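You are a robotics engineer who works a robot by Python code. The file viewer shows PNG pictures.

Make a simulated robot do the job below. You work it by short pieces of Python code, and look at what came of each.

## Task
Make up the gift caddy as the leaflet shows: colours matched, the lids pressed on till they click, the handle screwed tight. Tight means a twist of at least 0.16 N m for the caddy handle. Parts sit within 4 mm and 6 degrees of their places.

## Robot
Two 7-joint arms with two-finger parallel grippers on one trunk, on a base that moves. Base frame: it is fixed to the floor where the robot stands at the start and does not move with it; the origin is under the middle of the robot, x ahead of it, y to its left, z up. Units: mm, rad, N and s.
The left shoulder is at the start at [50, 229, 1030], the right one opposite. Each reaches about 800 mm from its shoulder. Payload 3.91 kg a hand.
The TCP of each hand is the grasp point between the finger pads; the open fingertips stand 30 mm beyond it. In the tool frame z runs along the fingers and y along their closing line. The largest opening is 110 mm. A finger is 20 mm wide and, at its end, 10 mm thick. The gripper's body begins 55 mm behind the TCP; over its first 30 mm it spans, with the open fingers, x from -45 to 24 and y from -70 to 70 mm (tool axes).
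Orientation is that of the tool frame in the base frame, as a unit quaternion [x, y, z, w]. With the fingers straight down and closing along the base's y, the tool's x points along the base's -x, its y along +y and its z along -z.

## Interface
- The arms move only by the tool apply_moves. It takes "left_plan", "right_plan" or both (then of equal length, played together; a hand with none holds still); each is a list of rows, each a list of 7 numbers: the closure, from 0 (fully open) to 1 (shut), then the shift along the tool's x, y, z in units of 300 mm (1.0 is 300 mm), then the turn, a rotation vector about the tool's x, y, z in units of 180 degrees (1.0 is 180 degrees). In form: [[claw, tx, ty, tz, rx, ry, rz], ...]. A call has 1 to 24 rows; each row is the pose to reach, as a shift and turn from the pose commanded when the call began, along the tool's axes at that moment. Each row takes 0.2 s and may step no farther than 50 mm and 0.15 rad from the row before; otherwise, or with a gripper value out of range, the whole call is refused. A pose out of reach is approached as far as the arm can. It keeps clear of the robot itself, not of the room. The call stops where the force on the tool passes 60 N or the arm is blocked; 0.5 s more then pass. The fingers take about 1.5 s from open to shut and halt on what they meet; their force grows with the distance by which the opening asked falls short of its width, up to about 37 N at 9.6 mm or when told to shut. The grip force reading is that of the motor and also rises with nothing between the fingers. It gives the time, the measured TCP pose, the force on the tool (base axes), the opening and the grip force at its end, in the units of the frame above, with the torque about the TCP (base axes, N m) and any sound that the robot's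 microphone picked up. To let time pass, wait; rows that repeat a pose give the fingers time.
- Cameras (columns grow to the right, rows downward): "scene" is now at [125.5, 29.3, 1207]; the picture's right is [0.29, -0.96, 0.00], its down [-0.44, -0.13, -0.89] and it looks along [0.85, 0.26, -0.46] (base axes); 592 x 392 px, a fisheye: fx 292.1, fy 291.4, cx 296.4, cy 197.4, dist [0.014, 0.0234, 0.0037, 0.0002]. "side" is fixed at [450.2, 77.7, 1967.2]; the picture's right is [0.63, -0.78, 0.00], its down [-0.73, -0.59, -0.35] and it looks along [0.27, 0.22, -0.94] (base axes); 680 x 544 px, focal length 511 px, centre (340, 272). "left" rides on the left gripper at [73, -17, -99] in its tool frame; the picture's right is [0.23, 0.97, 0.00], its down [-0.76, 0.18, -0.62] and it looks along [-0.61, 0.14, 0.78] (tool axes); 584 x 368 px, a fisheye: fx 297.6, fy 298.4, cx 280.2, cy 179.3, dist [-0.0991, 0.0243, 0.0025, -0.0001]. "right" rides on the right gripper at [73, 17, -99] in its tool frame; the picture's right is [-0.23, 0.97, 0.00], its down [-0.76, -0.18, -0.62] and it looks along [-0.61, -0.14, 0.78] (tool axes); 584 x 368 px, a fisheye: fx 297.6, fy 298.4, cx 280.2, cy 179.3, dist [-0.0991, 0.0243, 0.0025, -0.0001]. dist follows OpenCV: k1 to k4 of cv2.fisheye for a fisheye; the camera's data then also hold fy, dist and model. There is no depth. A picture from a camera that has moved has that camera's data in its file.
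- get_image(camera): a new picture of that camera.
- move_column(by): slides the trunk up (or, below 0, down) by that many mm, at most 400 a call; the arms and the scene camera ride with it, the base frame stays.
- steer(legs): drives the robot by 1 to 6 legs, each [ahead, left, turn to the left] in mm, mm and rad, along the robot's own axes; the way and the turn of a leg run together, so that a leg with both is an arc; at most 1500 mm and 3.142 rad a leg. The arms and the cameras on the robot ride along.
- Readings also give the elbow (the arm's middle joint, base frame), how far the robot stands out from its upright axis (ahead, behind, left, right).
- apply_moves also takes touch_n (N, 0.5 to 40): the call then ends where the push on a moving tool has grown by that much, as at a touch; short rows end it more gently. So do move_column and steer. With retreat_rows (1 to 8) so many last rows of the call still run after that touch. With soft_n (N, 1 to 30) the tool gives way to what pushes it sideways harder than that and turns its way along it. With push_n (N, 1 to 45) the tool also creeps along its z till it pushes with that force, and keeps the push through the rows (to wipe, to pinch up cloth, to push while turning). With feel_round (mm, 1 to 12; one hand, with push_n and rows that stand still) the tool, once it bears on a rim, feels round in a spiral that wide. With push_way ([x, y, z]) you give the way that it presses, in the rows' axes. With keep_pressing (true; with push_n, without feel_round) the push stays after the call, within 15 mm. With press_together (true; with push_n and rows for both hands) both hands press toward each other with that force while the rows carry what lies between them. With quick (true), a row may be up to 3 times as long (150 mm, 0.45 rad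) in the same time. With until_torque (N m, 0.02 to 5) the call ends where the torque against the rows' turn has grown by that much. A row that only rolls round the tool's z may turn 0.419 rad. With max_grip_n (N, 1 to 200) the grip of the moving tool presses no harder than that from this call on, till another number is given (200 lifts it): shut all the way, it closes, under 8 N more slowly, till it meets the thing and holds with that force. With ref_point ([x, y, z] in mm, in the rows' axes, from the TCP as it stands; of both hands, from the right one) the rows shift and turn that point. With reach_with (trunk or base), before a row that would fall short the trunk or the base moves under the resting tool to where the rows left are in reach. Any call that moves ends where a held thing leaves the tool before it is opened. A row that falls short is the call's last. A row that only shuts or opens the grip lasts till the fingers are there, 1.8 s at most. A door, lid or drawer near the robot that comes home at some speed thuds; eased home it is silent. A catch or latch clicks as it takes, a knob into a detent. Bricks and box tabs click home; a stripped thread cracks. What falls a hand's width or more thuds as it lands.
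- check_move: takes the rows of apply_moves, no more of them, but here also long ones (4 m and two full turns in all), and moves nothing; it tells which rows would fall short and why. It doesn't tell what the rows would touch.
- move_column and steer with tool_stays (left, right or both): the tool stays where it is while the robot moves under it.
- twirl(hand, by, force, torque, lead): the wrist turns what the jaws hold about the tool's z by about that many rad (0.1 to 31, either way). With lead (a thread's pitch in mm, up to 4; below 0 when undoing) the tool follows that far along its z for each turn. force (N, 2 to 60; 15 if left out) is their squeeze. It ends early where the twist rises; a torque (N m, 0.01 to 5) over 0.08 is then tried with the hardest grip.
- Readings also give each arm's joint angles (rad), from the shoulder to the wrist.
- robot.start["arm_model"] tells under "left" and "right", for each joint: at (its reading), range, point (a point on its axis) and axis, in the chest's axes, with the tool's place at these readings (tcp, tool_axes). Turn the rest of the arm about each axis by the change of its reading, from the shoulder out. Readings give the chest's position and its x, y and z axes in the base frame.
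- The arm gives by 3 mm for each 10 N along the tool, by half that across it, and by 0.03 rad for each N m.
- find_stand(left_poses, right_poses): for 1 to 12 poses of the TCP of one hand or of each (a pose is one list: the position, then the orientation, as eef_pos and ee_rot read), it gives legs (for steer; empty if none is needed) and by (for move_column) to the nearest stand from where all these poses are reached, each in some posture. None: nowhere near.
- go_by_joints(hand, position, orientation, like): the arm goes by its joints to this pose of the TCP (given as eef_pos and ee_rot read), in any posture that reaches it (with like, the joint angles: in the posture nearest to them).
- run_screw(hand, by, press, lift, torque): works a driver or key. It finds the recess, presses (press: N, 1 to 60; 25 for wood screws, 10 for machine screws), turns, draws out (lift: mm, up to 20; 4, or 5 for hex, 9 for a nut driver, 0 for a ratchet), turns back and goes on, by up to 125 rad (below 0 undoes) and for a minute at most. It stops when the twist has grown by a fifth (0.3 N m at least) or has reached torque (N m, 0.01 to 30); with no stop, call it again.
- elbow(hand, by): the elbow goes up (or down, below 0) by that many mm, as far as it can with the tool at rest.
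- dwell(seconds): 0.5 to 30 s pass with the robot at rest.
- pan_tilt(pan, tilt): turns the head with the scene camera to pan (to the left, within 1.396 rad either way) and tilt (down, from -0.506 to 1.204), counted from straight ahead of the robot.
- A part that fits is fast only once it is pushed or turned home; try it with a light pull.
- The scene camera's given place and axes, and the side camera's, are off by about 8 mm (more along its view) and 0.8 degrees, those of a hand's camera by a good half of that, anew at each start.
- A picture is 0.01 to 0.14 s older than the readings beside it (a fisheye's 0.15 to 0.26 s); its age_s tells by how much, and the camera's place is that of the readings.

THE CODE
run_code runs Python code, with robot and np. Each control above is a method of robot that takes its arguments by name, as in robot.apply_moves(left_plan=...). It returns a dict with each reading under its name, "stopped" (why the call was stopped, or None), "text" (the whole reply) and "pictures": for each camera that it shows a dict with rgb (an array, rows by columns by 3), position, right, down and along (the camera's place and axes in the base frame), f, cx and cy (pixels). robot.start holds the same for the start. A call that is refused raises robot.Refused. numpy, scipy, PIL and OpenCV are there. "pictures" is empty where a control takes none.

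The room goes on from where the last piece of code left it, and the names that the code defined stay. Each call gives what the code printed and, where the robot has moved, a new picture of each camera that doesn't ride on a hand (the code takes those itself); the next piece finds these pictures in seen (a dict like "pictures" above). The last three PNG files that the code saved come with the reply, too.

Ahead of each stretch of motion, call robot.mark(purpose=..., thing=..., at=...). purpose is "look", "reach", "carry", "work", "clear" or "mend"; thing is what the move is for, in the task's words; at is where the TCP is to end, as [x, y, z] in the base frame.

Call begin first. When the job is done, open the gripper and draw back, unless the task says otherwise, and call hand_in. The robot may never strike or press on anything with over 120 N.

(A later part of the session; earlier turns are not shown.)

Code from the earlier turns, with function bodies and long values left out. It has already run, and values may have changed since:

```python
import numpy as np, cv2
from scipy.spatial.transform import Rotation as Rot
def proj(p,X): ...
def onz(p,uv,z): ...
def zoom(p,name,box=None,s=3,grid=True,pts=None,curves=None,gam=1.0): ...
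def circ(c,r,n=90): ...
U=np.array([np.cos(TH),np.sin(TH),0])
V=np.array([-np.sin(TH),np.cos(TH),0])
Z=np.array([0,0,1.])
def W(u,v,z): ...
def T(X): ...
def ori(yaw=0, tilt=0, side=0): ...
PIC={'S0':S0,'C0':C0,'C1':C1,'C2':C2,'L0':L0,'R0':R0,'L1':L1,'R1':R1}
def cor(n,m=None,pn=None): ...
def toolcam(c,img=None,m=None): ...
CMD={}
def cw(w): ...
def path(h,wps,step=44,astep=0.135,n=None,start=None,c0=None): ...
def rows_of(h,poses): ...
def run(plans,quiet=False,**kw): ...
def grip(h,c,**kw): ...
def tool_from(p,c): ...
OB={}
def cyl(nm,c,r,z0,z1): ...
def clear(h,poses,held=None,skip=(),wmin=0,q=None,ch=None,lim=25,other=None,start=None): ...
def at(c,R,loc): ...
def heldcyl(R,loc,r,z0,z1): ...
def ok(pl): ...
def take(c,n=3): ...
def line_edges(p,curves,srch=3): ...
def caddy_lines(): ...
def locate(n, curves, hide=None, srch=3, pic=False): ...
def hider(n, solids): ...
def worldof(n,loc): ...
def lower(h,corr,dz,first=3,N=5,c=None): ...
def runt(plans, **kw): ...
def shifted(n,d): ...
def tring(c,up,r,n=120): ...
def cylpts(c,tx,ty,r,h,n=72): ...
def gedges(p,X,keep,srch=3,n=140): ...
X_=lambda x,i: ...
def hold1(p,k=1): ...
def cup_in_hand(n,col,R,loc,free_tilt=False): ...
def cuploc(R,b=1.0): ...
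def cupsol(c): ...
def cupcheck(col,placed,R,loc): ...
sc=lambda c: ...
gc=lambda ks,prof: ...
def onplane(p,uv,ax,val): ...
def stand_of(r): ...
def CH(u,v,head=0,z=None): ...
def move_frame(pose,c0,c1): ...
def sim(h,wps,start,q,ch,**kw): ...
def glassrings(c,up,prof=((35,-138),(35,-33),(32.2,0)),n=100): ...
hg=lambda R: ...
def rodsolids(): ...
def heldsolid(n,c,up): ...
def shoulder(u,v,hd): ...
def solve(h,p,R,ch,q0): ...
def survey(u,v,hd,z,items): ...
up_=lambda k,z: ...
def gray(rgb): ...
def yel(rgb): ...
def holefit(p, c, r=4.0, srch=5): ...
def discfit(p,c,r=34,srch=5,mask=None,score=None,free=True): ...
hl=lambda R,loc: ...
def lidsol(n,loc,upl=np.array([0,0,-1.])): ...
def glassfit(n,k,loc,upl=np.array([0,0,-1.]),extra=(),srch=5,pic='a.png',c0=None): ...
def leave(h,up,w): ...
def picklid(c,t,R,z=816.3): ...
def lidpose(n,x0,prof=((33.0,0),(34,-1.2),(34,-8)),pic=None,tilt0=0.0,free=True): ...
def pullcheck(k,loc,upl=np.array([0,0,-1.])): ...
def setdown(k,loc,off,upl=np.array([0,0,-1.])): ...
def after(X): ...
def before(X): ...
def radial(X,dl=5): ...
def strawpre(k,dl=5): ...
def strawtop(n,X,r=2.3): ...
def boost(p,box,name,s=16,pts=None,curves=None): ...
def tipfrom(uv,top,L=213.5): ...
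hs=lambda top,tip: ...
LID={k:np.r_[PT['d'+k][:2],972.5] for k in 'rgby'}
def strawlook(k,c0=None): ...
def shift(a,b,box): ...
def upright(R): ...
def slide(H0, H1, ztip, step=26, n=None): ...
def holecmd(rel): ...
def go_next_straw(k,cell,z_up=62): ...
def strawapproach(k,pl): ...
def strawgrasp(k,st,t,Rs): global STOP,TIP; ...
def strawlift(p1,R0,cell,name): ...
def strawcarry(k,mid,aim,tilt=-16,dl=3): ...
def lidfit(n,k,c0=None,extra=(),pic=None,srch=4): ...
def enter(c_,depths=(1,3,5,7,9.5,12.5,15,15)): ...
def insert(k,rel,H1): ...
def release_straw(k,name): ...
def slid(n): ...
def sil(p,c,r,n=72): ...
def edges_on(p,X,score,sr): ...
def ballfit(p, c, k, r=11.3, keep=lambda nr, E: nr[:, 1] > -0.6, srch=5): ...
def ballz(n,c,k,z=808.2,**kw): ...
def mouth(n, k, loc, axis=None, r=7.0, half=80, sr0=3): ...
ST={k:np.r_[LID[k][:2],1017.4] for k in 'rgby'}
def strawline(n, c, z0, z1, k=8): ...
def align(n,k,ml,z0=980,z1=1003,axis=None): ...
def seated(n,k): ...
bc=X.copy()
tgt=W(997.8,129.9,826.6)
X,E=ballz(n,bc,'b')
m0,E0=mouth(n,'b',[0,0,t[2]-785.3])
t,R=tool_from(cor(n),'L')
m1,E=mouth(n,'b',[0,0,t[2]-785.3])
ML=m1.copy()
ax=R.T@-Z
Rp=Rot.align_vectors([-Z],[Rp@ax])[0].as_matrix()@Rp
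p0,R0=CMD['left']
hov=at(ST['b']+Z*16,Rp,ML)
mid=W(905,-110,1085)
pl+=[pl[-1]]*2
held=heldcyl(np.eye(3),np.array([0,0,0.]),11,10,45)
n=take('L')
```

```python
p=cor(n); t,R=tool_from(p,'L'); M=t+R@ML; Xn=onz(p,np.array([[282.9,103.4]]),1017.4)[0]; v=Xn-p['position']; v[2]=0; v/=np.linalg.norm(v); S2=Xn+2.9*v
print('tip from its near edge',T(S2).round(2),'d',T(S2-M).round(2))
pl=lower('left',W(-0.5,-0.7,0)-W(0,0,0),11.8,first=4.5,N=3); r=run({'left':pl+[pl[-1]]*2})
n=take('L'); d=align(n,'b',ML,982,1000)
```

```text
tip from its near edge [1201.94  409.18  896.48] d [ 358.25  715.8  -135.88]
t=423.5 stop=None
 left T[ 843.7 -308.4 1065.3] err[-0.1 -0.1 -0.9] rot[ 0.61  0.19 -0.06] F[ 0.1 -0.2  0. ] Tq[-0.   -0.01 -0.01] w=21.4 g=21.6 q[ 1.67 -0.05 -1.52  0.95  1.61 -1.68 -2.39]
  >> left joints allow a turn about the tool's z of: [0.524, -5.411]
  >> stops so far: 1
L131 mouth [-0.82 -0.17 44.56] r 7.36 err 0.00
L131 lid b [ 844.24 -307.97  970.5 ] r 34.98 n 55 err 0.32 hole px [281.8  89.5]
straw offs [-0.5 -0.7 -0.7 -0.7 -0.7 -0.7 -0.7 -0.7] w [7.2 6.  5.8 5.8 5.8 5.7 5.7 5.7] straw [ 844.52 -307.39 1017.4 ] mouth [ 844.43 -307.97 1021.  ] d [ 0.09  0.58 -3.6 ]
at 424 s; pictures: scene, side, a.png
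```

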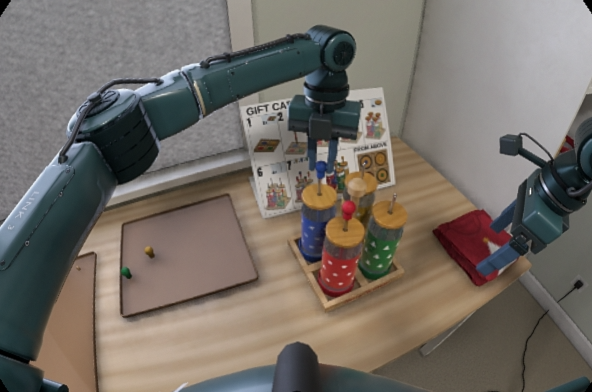

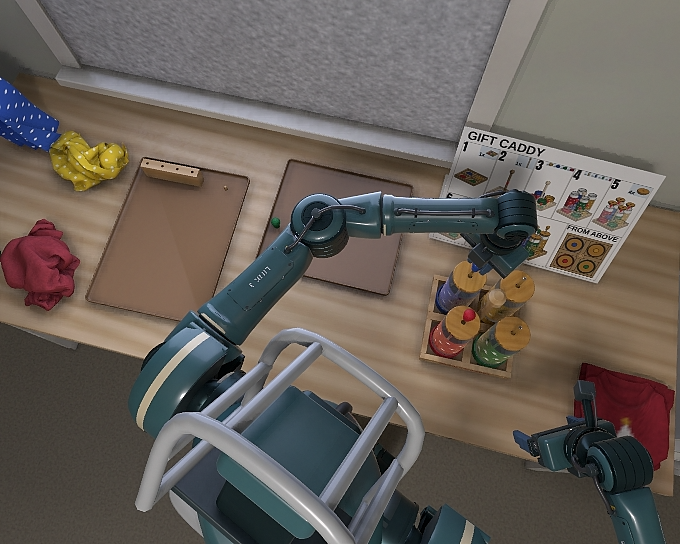

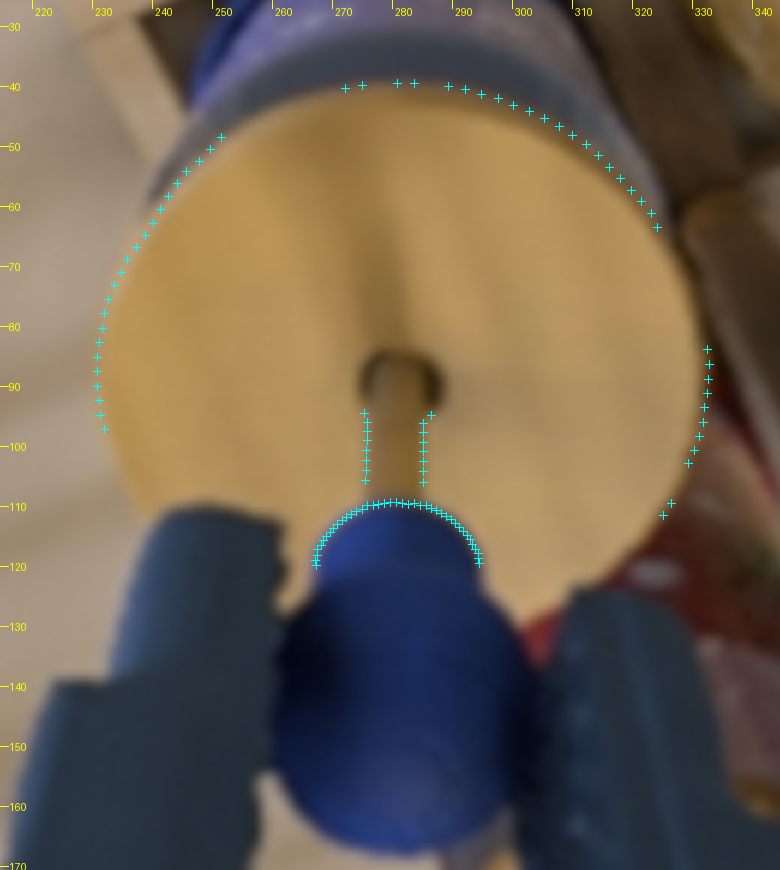

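```python
robot.mark(purpose='work',thing='blue topper onto the straw',at=[float(v) for v in at(ST['b']-Z*12,Rp,ML)])
r=enter(d*0.6,depths=(1,2.5,4.5,7.5,11,14,16,18))
n=take('L'); d=align(n,'b',ML,978,990)
```

```text
t=425.8 stop=stopped in row 8 (left hand): the force on the tool changed by as much as was asked; the commanded pose now lies on the row's line, as far along as the tool got
 left T[ 842.1 -306.  1049.1] err[-1.8  2.   0.9] rot[ 0.61  0.19 -0.06] F[-0.5  0.5  0.8] Tq[ 0.01 -0.    0.01] w=21.4 g=21.2 q[ 1.64 -0.04 -1.52  0.97  1.59 -1.66 -2.38]
  >> left joints allow a turn about the tool's z of: [0.524, -5.411]
  >> stops so far: 1
  >> stopped in row 8 (left hand): the force on the tool changed by as much as was asked; the commanded pose now lies on the row's line, as far along as the tool got
L132 mouth [-0.81 -0.17 44.56] r 7.35 err 0.01
L132 lid b [ 843.97 -306.93  970.5 ] r 34.73 n 62 err 0.29 hole px [282.8  95.6]
straw offs [-0.5 -0.5 -0.5 -0.5 -0.7 -0.7 -0.7 -0.7] w [8.8 8.3 7.7 6.2 5.5 5.5 5.4 5.4] straw [ 844.26 -306.32 1017.4 ] mouth [ 842.9  -305.51 1005.75] d [ 1.36 -0.81 11.65]
at 426 s; pictures: scene, side, a.png
```

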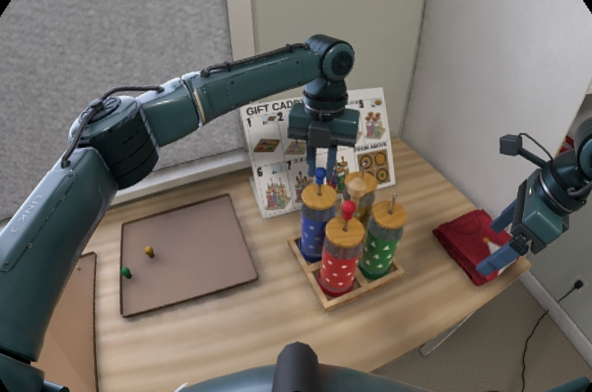

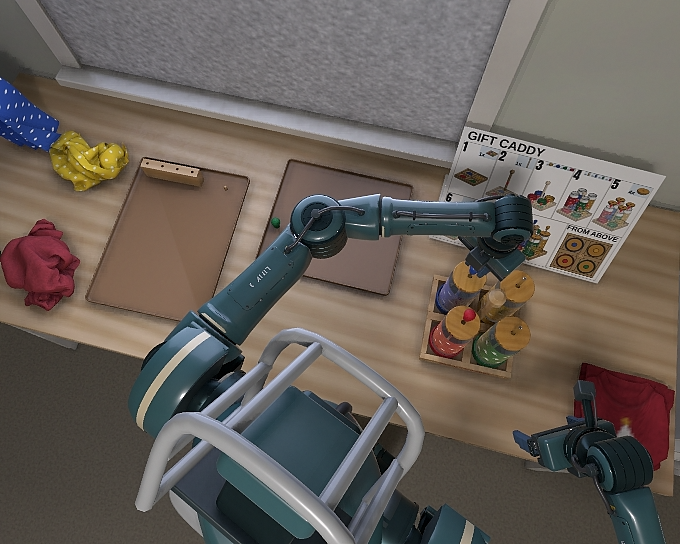

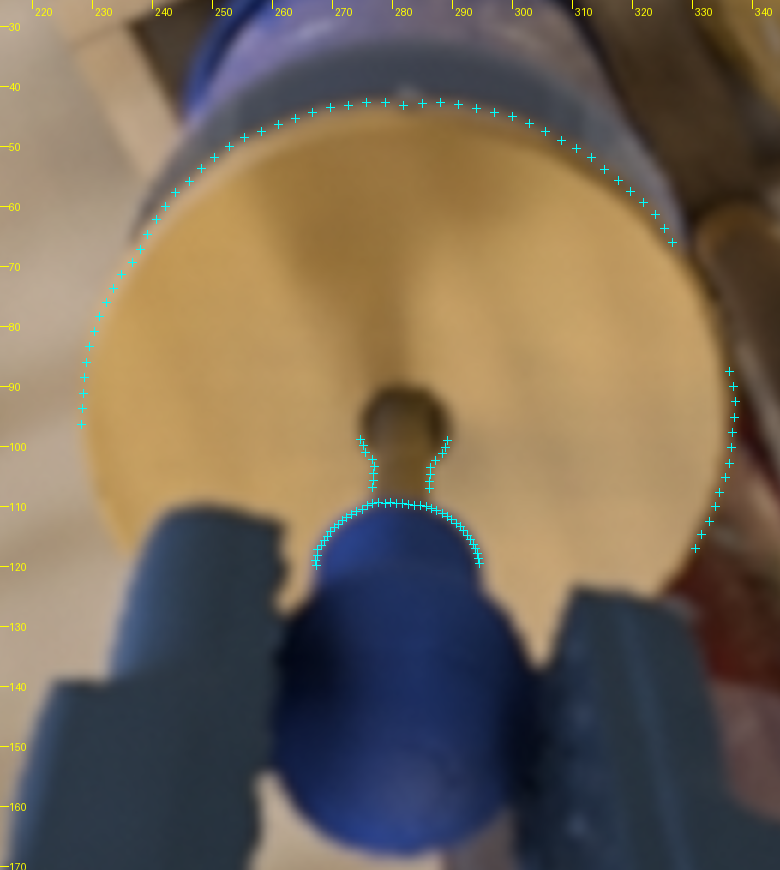

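```python
p0,R0=CMD['left']; p1=p0+U*0.4-V*0.3-Z*3.0
r=run({'left':[(p0+(p1-p0)*.5,R0,1.0),(p1,R0,1.0),(p1,R0,1.0)]})
n=take('L'); d=align(n,'b',ML,978,990)
```

```text
t=426.5 stop=None
 left T[ 842.1 -306.3 1048.8] err[-2.1  2.   1.8] rot[ 0.55  0.09 -0.06] F[ 0.7 -0.6  5.4] Tq[ 0.01 -0.04 -0.01] w=21.4 g=22.1 q[ 1.64 -0.04 -1.52  0.96  1.59 -1.66 -2.38]
  >> left joints allow a turn about the tool's z of: [0.524, -5.411]
  >> stops so far: 1
L133 mouth [-0.8  -0.16 44.56] r 7.35 err 0.01
L133 lid b [ 843.61 -307.04  970.5 ] r 34.68 n 62 err 0.19 hole px [282.6  96.6]
straw offs [-0.4 -0.5 -0.5 -0.6 -0.6 -0.6 -0.6 -0.6] w [9.  8.5 7.9 6.9 5.8 5.5 5.5 5.6] straw [ 843.86 -306.52 1017.4 ] mouth [ 843.   -305.96 1005.5 ] d [ 0.85 -0.55 11.9 ]
at 427 s; pictures: scene, side, a.png
```

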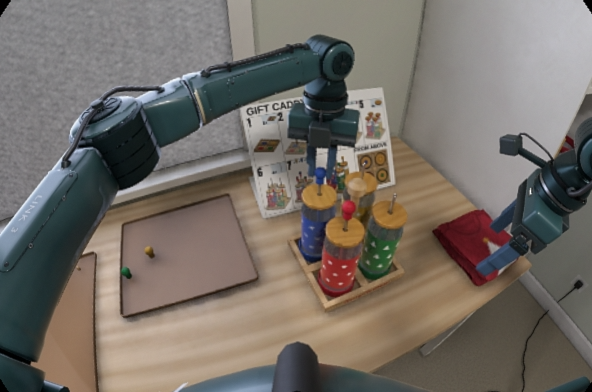

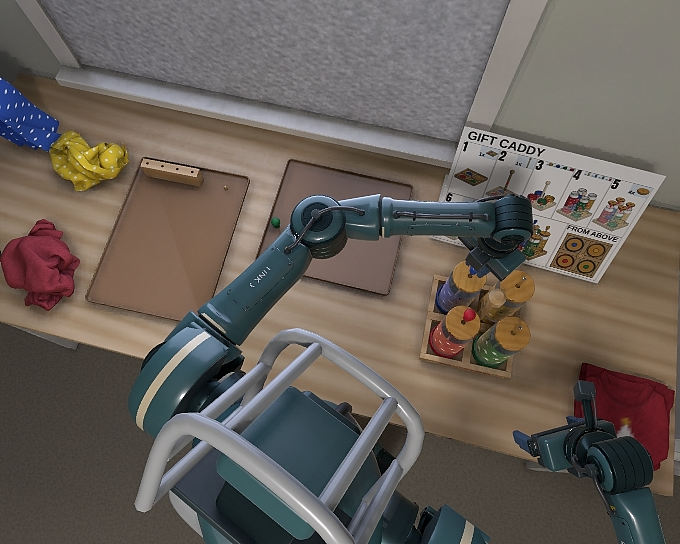

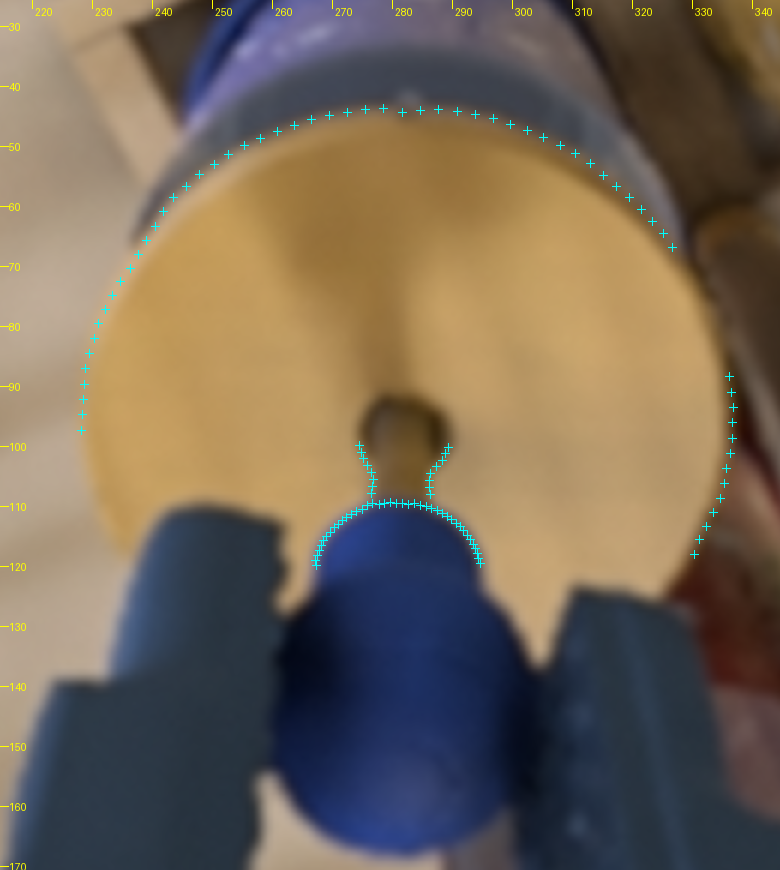

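```python
p0,R0=CMD['left']
robot.mark(purpose='clear',thing='blue topper',at=[float(v) for v in p0+Z*42])
r=run({'left':[(p0+Z*1.8,R0,1.0),(p0+Z*1.8,R0,cw(36)),(p0+Z*14,R0,cw(36)),(p0+Z*32,R0,cw(36)),(p0+Z*42,R0,cw(36)),(p0+Z*42,R0,cw(36))]})
n=take('L'); E=seated(n,'b'); zoom(cor(n),'a.png',(220,10,350,160),6,pts=E)
cyl('tpb',LID['b'][:2],11.5,1005,1040)
```

```text
t=428.2 stop=None
 left T[ 845.1 -307.7 1090.4] err[0.9 0.6 1.4] rot[ 0.45  0.15 -0.06] F[0.1 0.3 0. ] Tq[0.02 0.02 0.  ] w=36.1 g=0.0 q[ 1.7  -0.06 -1.48  0.92  1.61 -1.73 -2.4 ]
  >> left joints allow a turn about the tool's z of: [0.524, -5.411]
  >> stops so far: 1
L134 lid b [ 843.49 -307.65  970.5 ] r 34.70 n 87 err 0.29 hole px [283.6  78.9]
L134 mouth [-8.000e-02  1.310e+00  8.465e+01] r 7.39 err 0.04
L134 ball [ 844.77 -307.77 1028.3 ] r 10.64 err 0.18
mouth-lid [ 1.27 -0.28 33.1 ] ball-lid [ 1.27 -0.12 55.8 ] lean deg 0.4
at 428 s; pictures: scene, side, a.png
```

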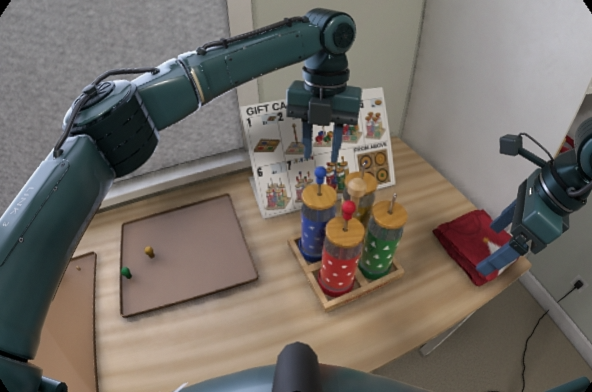

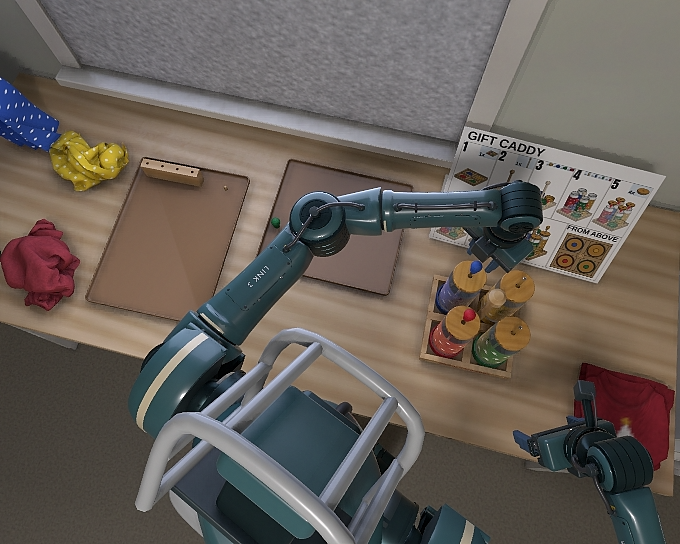

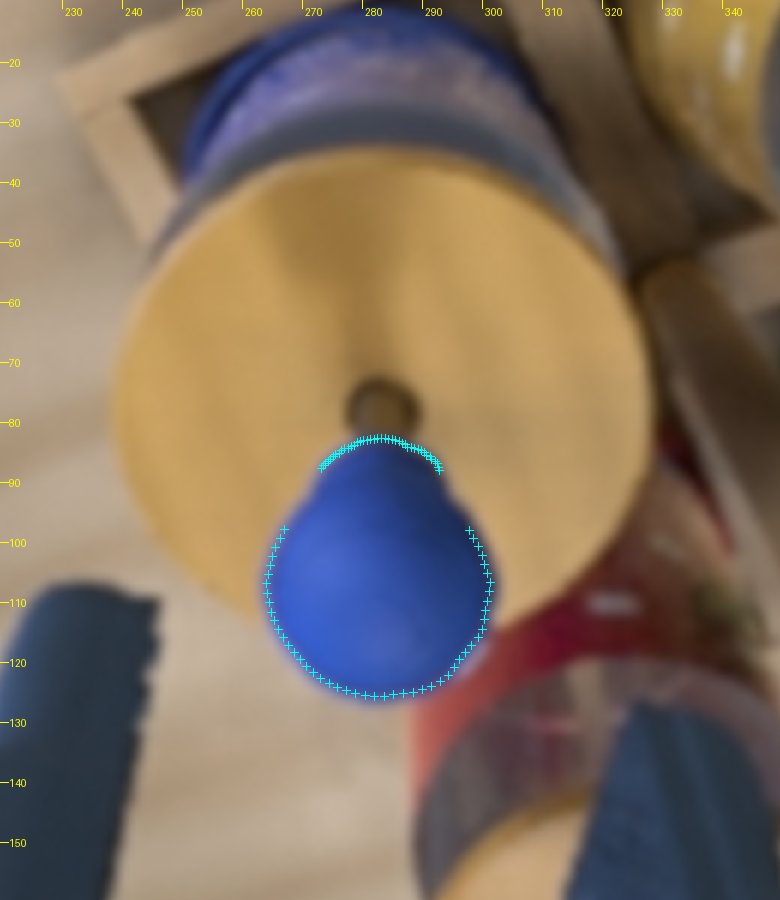

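```python
for k in 'yg':
  for tl in (0,-8,-12,-16,-20):
    Rp=ori(radial(ST[k],8),tl); ax=Rp.T@-Z; ml=np.array([0,0,19.])+22.7*ax
    t=robot.check_move(left_plan=rows_of('left',[(at(ST[k]+Z*h,Rp,ml),Rp,1.0) for h in (45,20,-13)]))['text']; print(k,tl,t[:230].replace('\n',' | '))
```

```text
y 0 left hand would fall short: row 1, 2, 3 (row 1: joint 2 at its end (1 is at the shoulder); short by 44.0 mm and 0.087 rad; no clear posture reaches the last pose from here; it does with the base 100.0 mm ahead and 0.0 to the left;
y -8 left hand would fall short: row 1, 2, 3 (row 1: joint 2 at its end (1 is at the shoulder); short by 18.0 mm and 0.035 rad; no clear posture reaches the last pose from here; it does with the base 100.0 mm ahead and 0.0 to the left;
y -12 every row is in reach
y -16 every row is in reach
y -20 every row is in reach
g 0 left hand would fall short: row 1, 2, 3 (row 1: joint 2 at its end (1 is at the shoulder); short by 16.0 mm and 0.035 rad; no clear posture reaches the last pose from here; it does with the base 100.0 mm ahead and 0.0 to the left;
g -8 every row is in reach
g -12 every row is in reach
g -16 every row is in reach
g -20 every row is in reach
at 428 s; pictures: scene, side
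```

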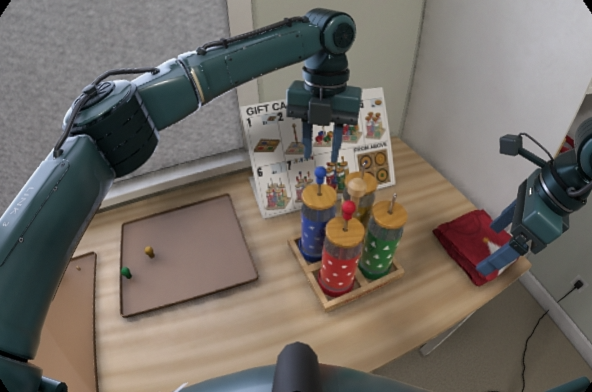

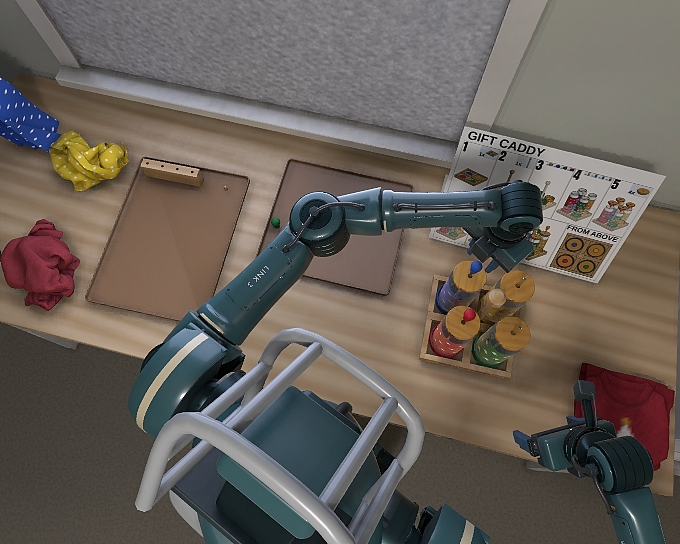

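```python
bc=W(993.2,86.7,808.2); Rt=ori(radial(bc,8),-15); BL=np.array([0,0,18.5])
p0,R0=CMD['left']; gp=at(bc,Rt,BL); pre=gp+Z*40
mid=W(900,-130,1075)
pl=path('left',[(p0+Z*6+(mid-p0)*.15,R0,cw(36),25),(mid,Rot.from_matrix([R0,Rt]).mean(weights=[.6,.4]).as_matrix(),cw(34),110),(pre+Z*40,Rt,cw(34),35),(pre,Rt,cw(34),0)]); pl+=[pl[-1]]*2
g=[(gp,Rt,cw(32))]
clear('left',pl+g,wmin=0); ok({'left':pl+g}); print([T(p[0]).round().tolist() for p in pl])
```

```text
left 16 rows; ik err 0.0 q [ 1.23  1.01 -1.68  1.51  1.15 -1.04 -2.03] limit margin [1.27 0.39 0.89 0.8  1.25 0.28 0.61] elbow [ 764.  297. 1130.]
    [(4.4, 'finger', 'topy', 15), (8.5, 'finger', 'table', 15), (20.0, 'finger', 'tpb', 1)]
every row is in reach
[[851.0, -286.0, 1092.0], [864.0, -244.0, 1088.0], [877.0, -203.0, 1084.0], [890.0, -163.0, 1075.0], [904.0, -124.0, 1059.0], [917.0, -88.0, 1039.0], [931.0, -54.0, 1016.0], [944.0, -22.0, 990.0], [958.0, 11.0, 965.0], [971.0, 44.0, 940.0], [984.0, 75.0, 913.0], [988.0, 87.0, 881.0], [988.0, 87.0, 866.0], [988.0, 87.0, 866.0], [988.0, 87.0, 866.0]]
at 428 s; pictures: scene, side
```

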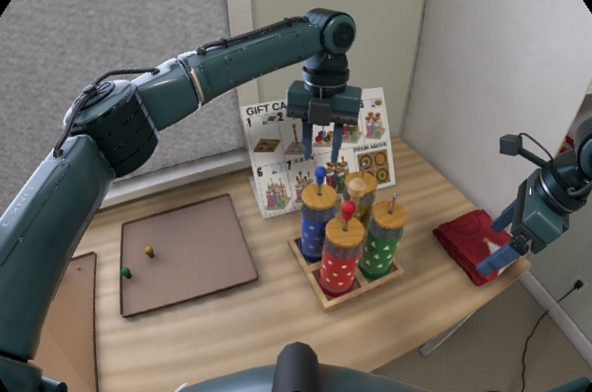

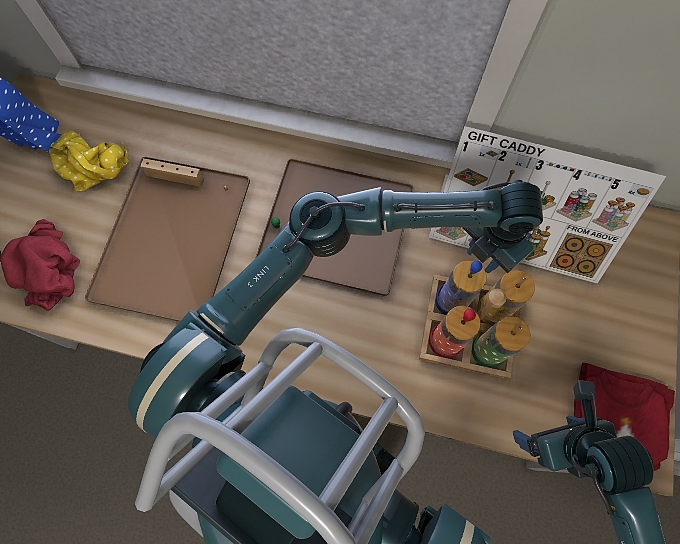

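```python
robot.mark(purpose='reach',thing='yellow topper',at=[float(v) for v in gp])
r=run({'left':pl})
n=take('L'); X,E=ballz(n,bc,'y'); t,R=tool_from(cor(n),'L'); print('ball-grip point',T(X-(t+R@BL)).round(2),'cmd-tool',T(CMD['left'][0]-t).round(2))
zoom(cor(n),'a.png',(150,20,420,200),4,pts=E)
```

```text
t=431.3 stop=None
 left T[988.3  89.  867.9] err[-0.1  2.5  1.8] rot[ 0.27  0.02 -0.37] F[ 0.2 -0.3  0.6] Tq[-0.   -0.01  0.01] w=34.2 g=0.1 q[ 1.29  1.05 -1.65  1.58  1.18 -1.13 -2.05]
  >> left joints allow a turn about the tool's z of: [0.873, -5.236]
  >> stops so far: 1
L135 ball [994.82  87.36 808.2 ] r 11.19 err 0.13
ball-grip point [  1.62  -1.57 -42.08] cmd-tool [-0.03 -2.12 -2.09]
at 431 s; pictures: scene, side, a.png
```

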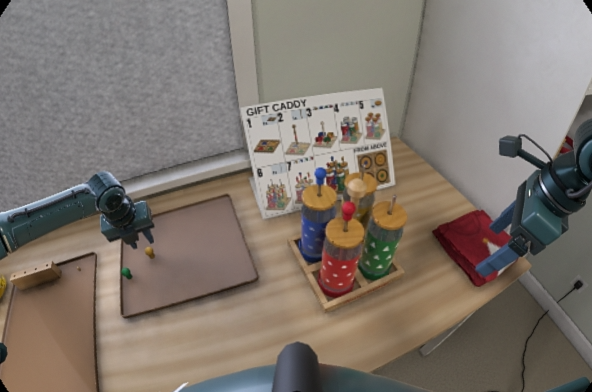

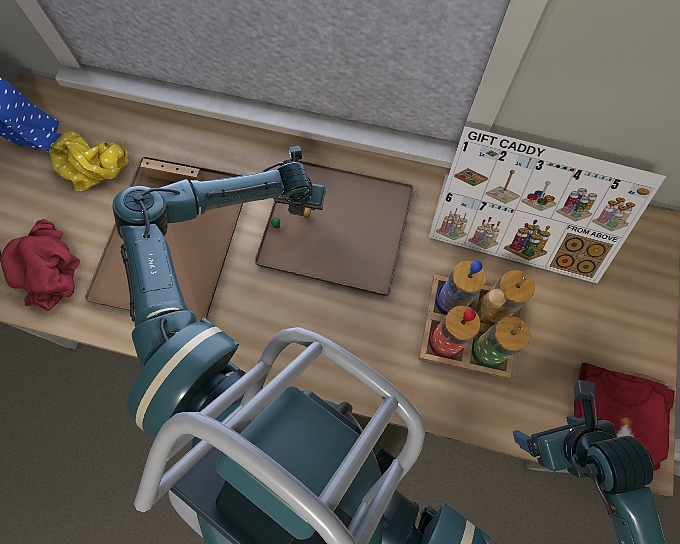

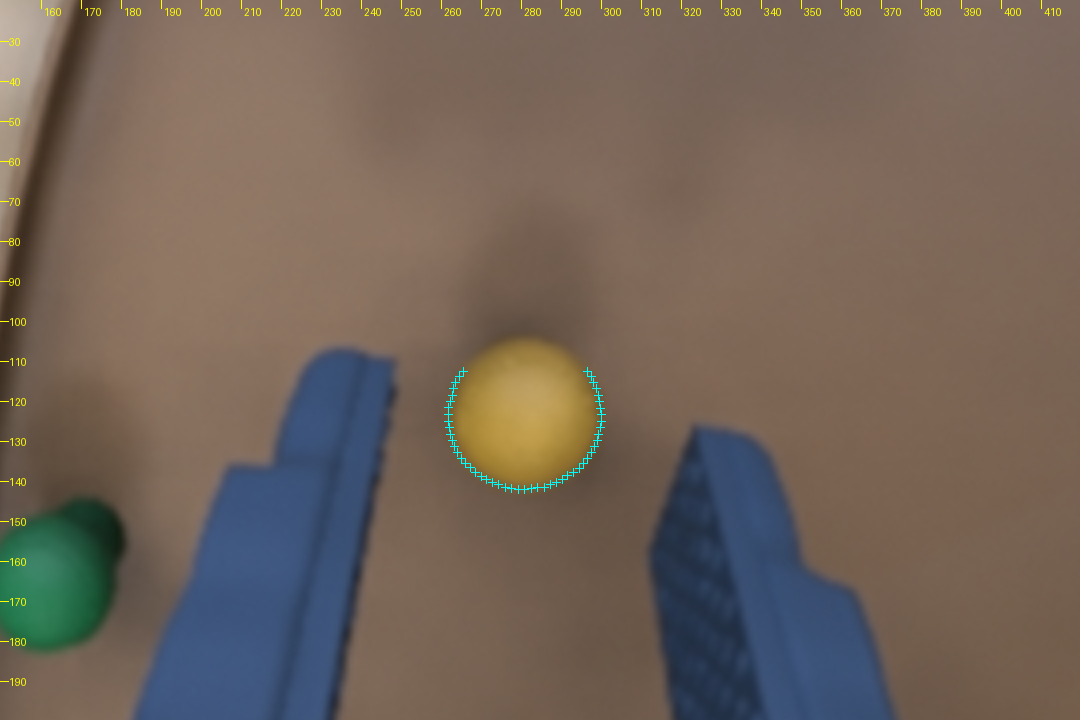

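```python
p0,R0=CMD['left']; bc=X.copy()
tgt=p0+U*1.3-V*1.0-Z*42.5
pl=path('left',[(np.r_[tgt[:2],p0[2]-12],R0,cw(34),5),(tgt,R0,cw(32),0)],step=16); pl=pl+[pl[-1]]
r=run({'left':pl})
n=take('L'); X,E=ballz(n,bc,'y'); t,R=tool_from(cor(n),'L'); print('ball-tool',T(X-t).round(2),'tool frame',(R.T@(X-t)).round(2))
zoom(cor(n),'a.png',(200,70,360,200),6,pts=E)
c=take('C'); uv=proj(cor(c),bc[None])[0]; zoom(cor(c),'b.png',(int(uv[0])-25,int(uv[1])-25,int(uv[0])+25,int(uv[1])+25),14)
```

```text
t=432.6 stop=None
 left T[989.4  88.2 827. ] err[-0.3  2.6  3.4] rot[0.49 0.19 0.02] F[0.2 0.4 0.1] Tq[0.04 0.   0.04] w=32.3 g=0.1 q[ 1.22  1.   -1.66  1.5   1.14 -1.05 -2.04]
  >> left joints allow a turn about the tool's z of: [1.047, -5.236]
  >> stops so far: 1
L136 ball [993.24  87.56 808.2 ] r 11.10 err 0.12
ball-tool [  3.66  -0.64 -18.9 ] tool frame [-1.32  0.93 19.19]
at 433 s; pictures: scene, side, a.png, b.png
```

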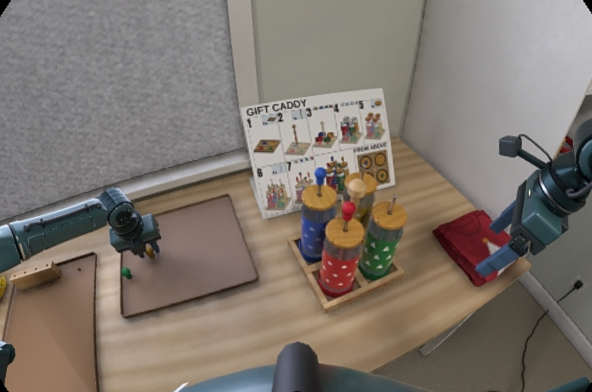

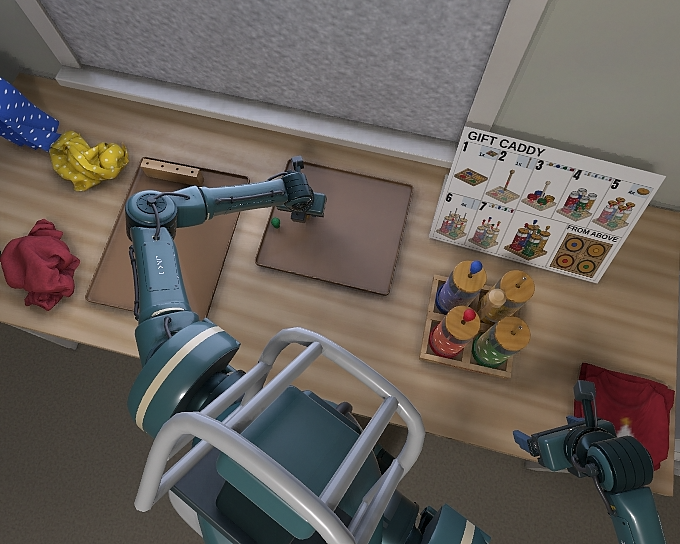

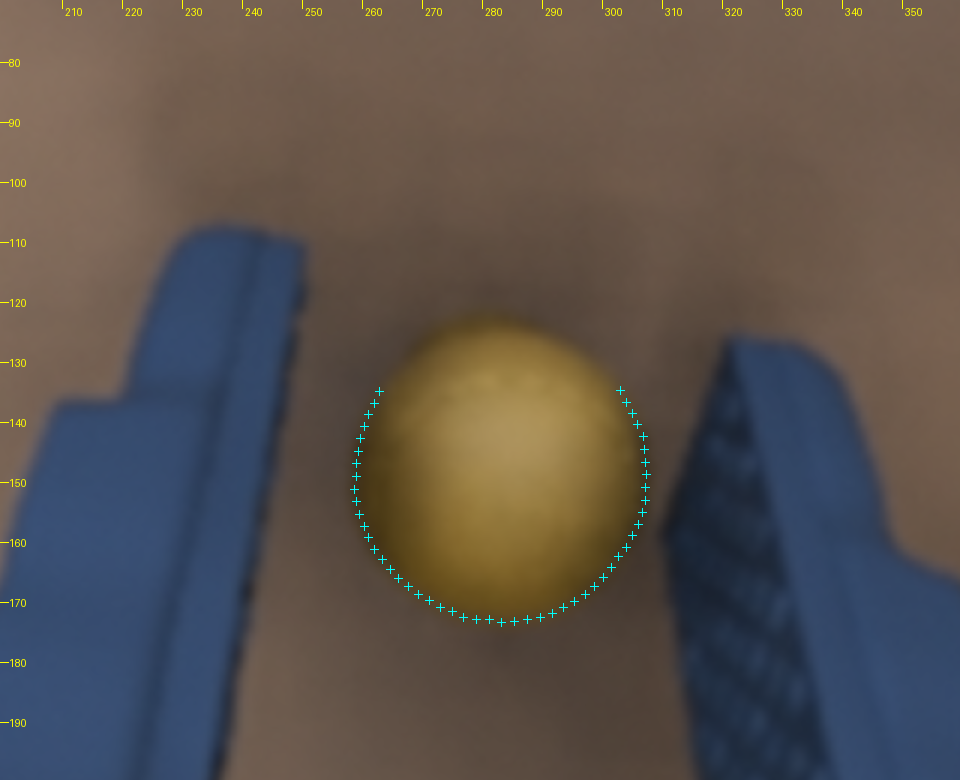

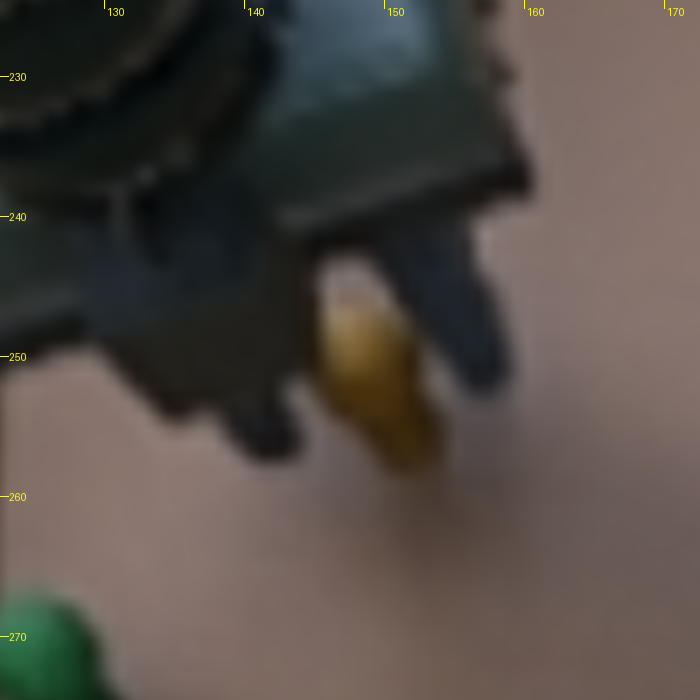

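```python
nb=n; Bb=R.T@(X-t); r=grip('left',1.0,max_grip_n=22)
n=take('L'); t,R=tool_from(cor(n),'L'); ax=R.T@-Z
X,E=ballz(n,X,'y',keep=lambda nr,E:(nr[:,1]>0.45)|((nr[:,1]<-0.3)&(nr[:,1]>-0.75))); Bl=R.T@(X-t); print('ball in tool',Bl.round(2),'axis',ax.round(3))
p=toolcam('L',PIC[n]); e1=np.cross([0,1,0],ax); e1/=np.linalg.norm(e1); e2=np.cross(ax,e1); th=np.linspace(0,2*np.pi,60)
ring=lambda m:m+7.4*(np.cos(th)[:,None]*e1+np.sin(th)[:,None]*e2)
zoom(p,'a.png',(240,100,330,185),10,pts=E,curves=[proj(p,ring(Bl+22.9*ax))],gam=.7); zoom(p,'c.png',(240,100,330,185),10,gam=.7)
c=take('C'); uv=proj(cor(c),bc[None])[0]; zoom(cor(c),'b.png',(int(uv[0])-25,int(uv[1])-25,int(uv[0])+25,int(uv[1])+25),14)
```

```text
t=433.8 stop=None
 left T[989.4  88.2 827. ] err[-0.3  2.6  3.4] rot[0.49 0.19 0.02] F[ 0.4  0.  -0.2] Tq[ 0.    0.   -0.02] w=20.6 g=21.6 q[ 1.22  1.   -1.66  1.5   1.14 -1.04 -2.04]
  >> left joints allow a turn about the tool's z of: [1.047, -5.236]
  >> stops so far: 1
L137 ball [993.86  88.36 808.2 ] r 11.17 err 0.10
ball in tool [-0.71  0.14 19.36] axis [-0.256  0.008  0.967]
at 434 s; pictures: scene, side, a.png, c.png, b.png
```

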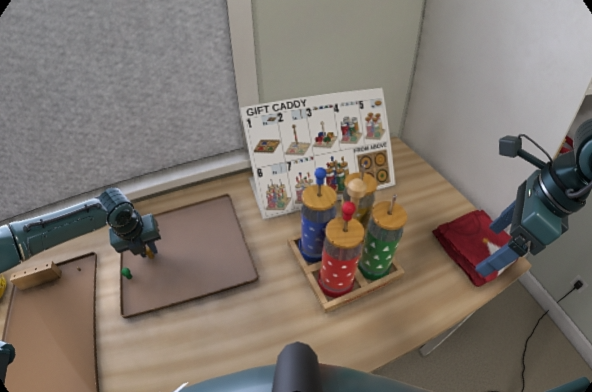

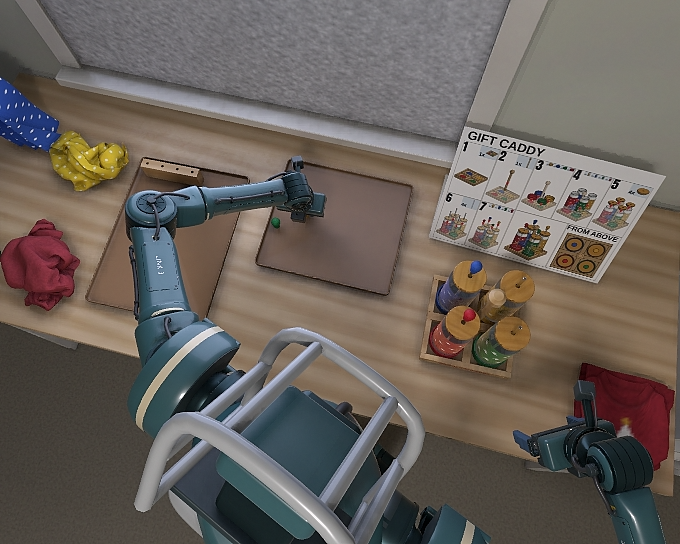

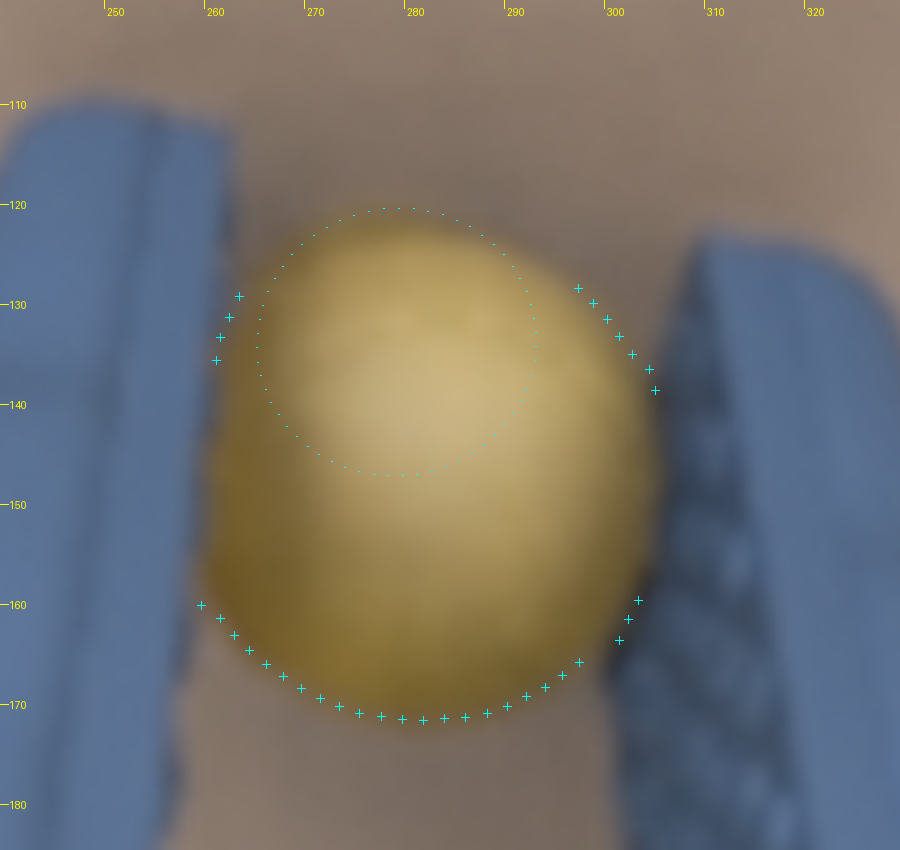

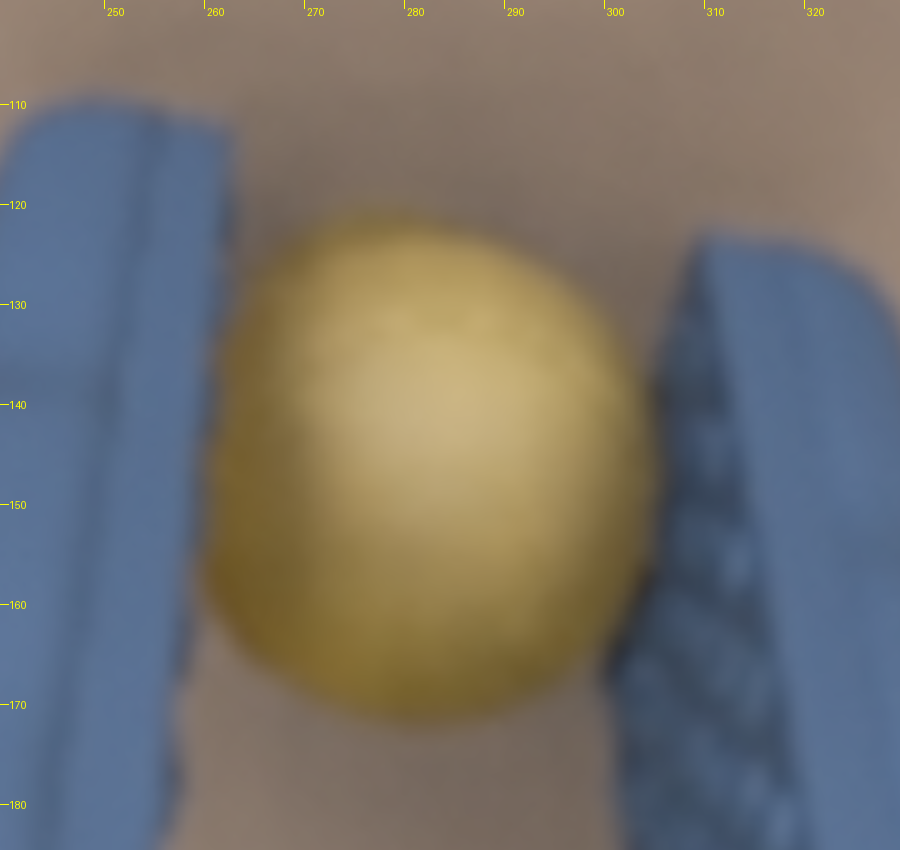

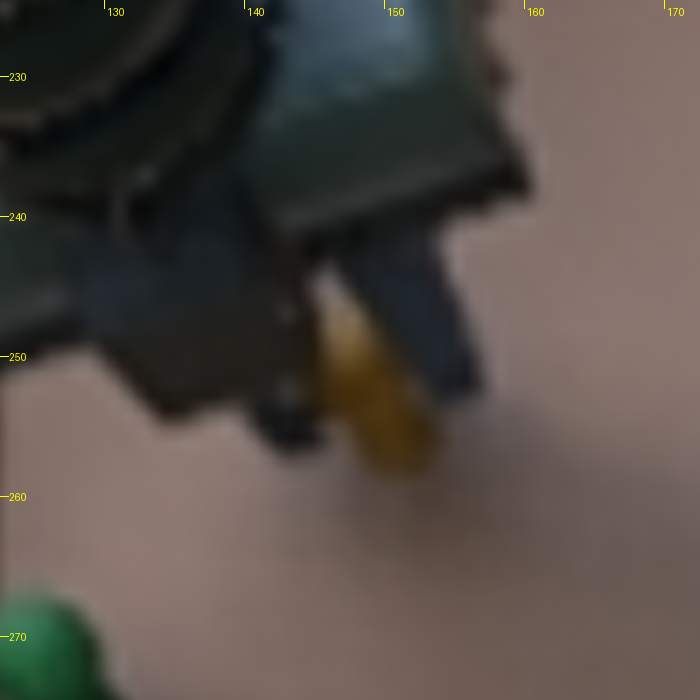

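```python
OB.pop('topy',None); ML=Bl+22.9*ax; ML[1]=0.0; AX=ax.copy()
Rp=ori(radial(ST['y'],8),-15); Rp=Rot.align_vectors([-Z],[Rp@AX])[0].as_matrix()@Rp; p0,R0=CMD['left']
hov=at(ST['y']+Z*32,Rp,ML); Rm=lambda w:Rot.from_matrix([R0,Rp]).mean(weights=[1-w,w]).as_matrix()
pl=path('left',[(p0+Z*60,R0,1.0,25),(W(915,-150,1106),Rm(.55),1.0,100),(hov+Z*17+V*30,Rm(.97),1.0,20),(hov,Rp,1.0,0)]); pl+=[pl[-1]]*2
held=np.array([Bl+AX*s+rr*(np.cos(a)*e1+np.sin(a)*e2) for s,rr in((0,11),(12,7.5),(23,7.5)) for a in np.linspace(0,6.28,16)])
fin=[(at(ST['y']+Z*h,Rp,ML),Rp,1.0) for h in(10,-13)]
clear('left',pl+fin,held=held,wmin=21,lim=35); ok({'left':pl+fin}); print([T(p[0]).round().tolist() for p in pl])
```

```text
left 21 rows; ik err 0.0 q [ 1.62 -0.28 -1.51  0.69  1.43 -1.41 -2.63] limit margin [1.25 0.1  0.91 0.61 1.39 0.42 0.34] elbow [ 734.  -76. 1210.]
    [(-0.6, 'held', 'sy', 20), (2.3, 'finger', 'sy', 20), (7.0, 'held', 'table', 0), (17.4, 'finger', 'table', 0), (26.2, 'held', 'tpb', 13), (31.3, 'held', 'gy', 20)]
every row is in reach
[[990.0, 86.0, 846.0], [988.0, 79.0, 886.0], [979.0, 51.0, 916.0], [970.0, 22.0, 944.0], [960.0, -7.0, 971.0], [951.0, -37.0, 999.0], [942.0, -66.0, 1027.0], [932.0, -96.0, 1054.0], [922.0, -129.0, 1076.0], [910.0, -165.0, 1093.0], [898.0, -203.0, 1103.0], [885.0, -242.0, 1107.0], [872.0, -281.0, 1107.0], [859.0, -320.0, 1108.0], [846.0, -360.0, 1108.0], [842.0, -391.0, 1098.0], [842.0, -403.0, 1091.0], [842.0, -403.0, 1091.0], [842.0, -403.0, 1091.0]]
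at 434 s; pictures: scene, side
```

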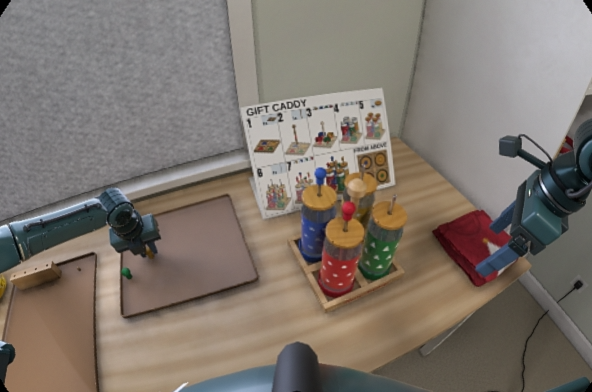

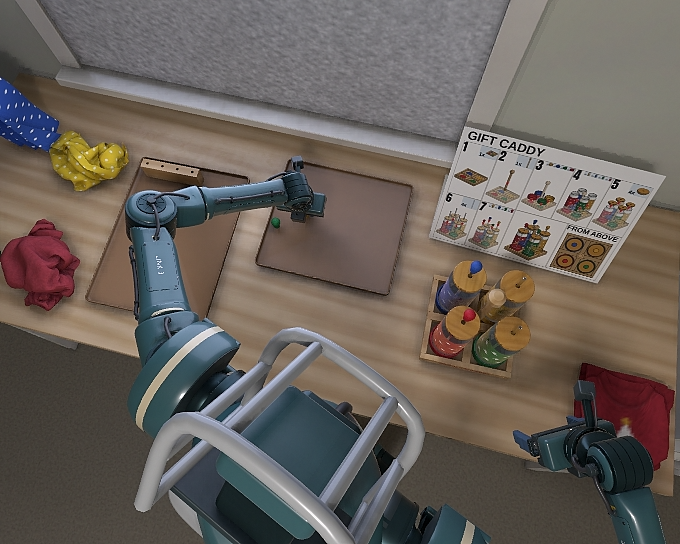

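```python
robot.mark(purpose='carry',thing='yellow topper',at=[float(v) for v in at(ST['y']-Z*12,Rp,ML)])
r=run({'left':pl})
def ballsolid(n):
    t,R=tool_from(cor(n),'L'); return np.array([t+R@(Bl+AX*s+rr*(np.cos(a)*e1+np.sin(a)*e2)) for s,rr in((-5,11),(0,11.5),(23,7.5)) for a in np.linspace(0,6.28,16)])
n=take('L'); t,R=tool_from(cor(n),'L'); M=t+R@ML
lc,El=lidfit(n,'y',extra=[ballsolid(n)]); print('lid-mouth',T(lc-M).round(2))
pw=cor(n); zoom(pw,'a.png',(220,50,350,190),6,pts=El,curves=[proj(pw,circ(np.r_[lc[:2],1017.4],3,30)),proj(pw,circ(M,7.4,40))]); zoom(pw,'c.png',(250,85,310,145),14)
c=take('C'); uv=proj(cor(c),ST['y'][None])[0]; zoom(cor(c),'b.png',(int(uv[0])-30,int(uv[1])-40,int(uv[0])+30,int(uv[1])+20),14)
```

```text
t=437.8 stop=None
 left T[ 841.6 -401.2 1090.2] err[ 0.  2. -1.] rot[ 0.44 -0.19  0.04] F[ 0.8  0.2 -0.6] Tq[-0.01 -0.02  0.02] w=20.6 g=22.1 q[ 1.71 -0.3  -1.48  0.64  1.48 -1.48 -2.67]
  >> left joints allow a turn about the tool's z of: [0.349, -5.585]
  >> stops so far: 1
L138 lid y [ 844.14 -404.4   970.5 ] r 34.64 n 57 err 0.11 hole px [276.1 109.7]
lid-mouth [-1.530e+00 -5.000e-02 -7.523e+01]
at 438 s; pictures: scene, side, a.png, c.png, b.png
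```

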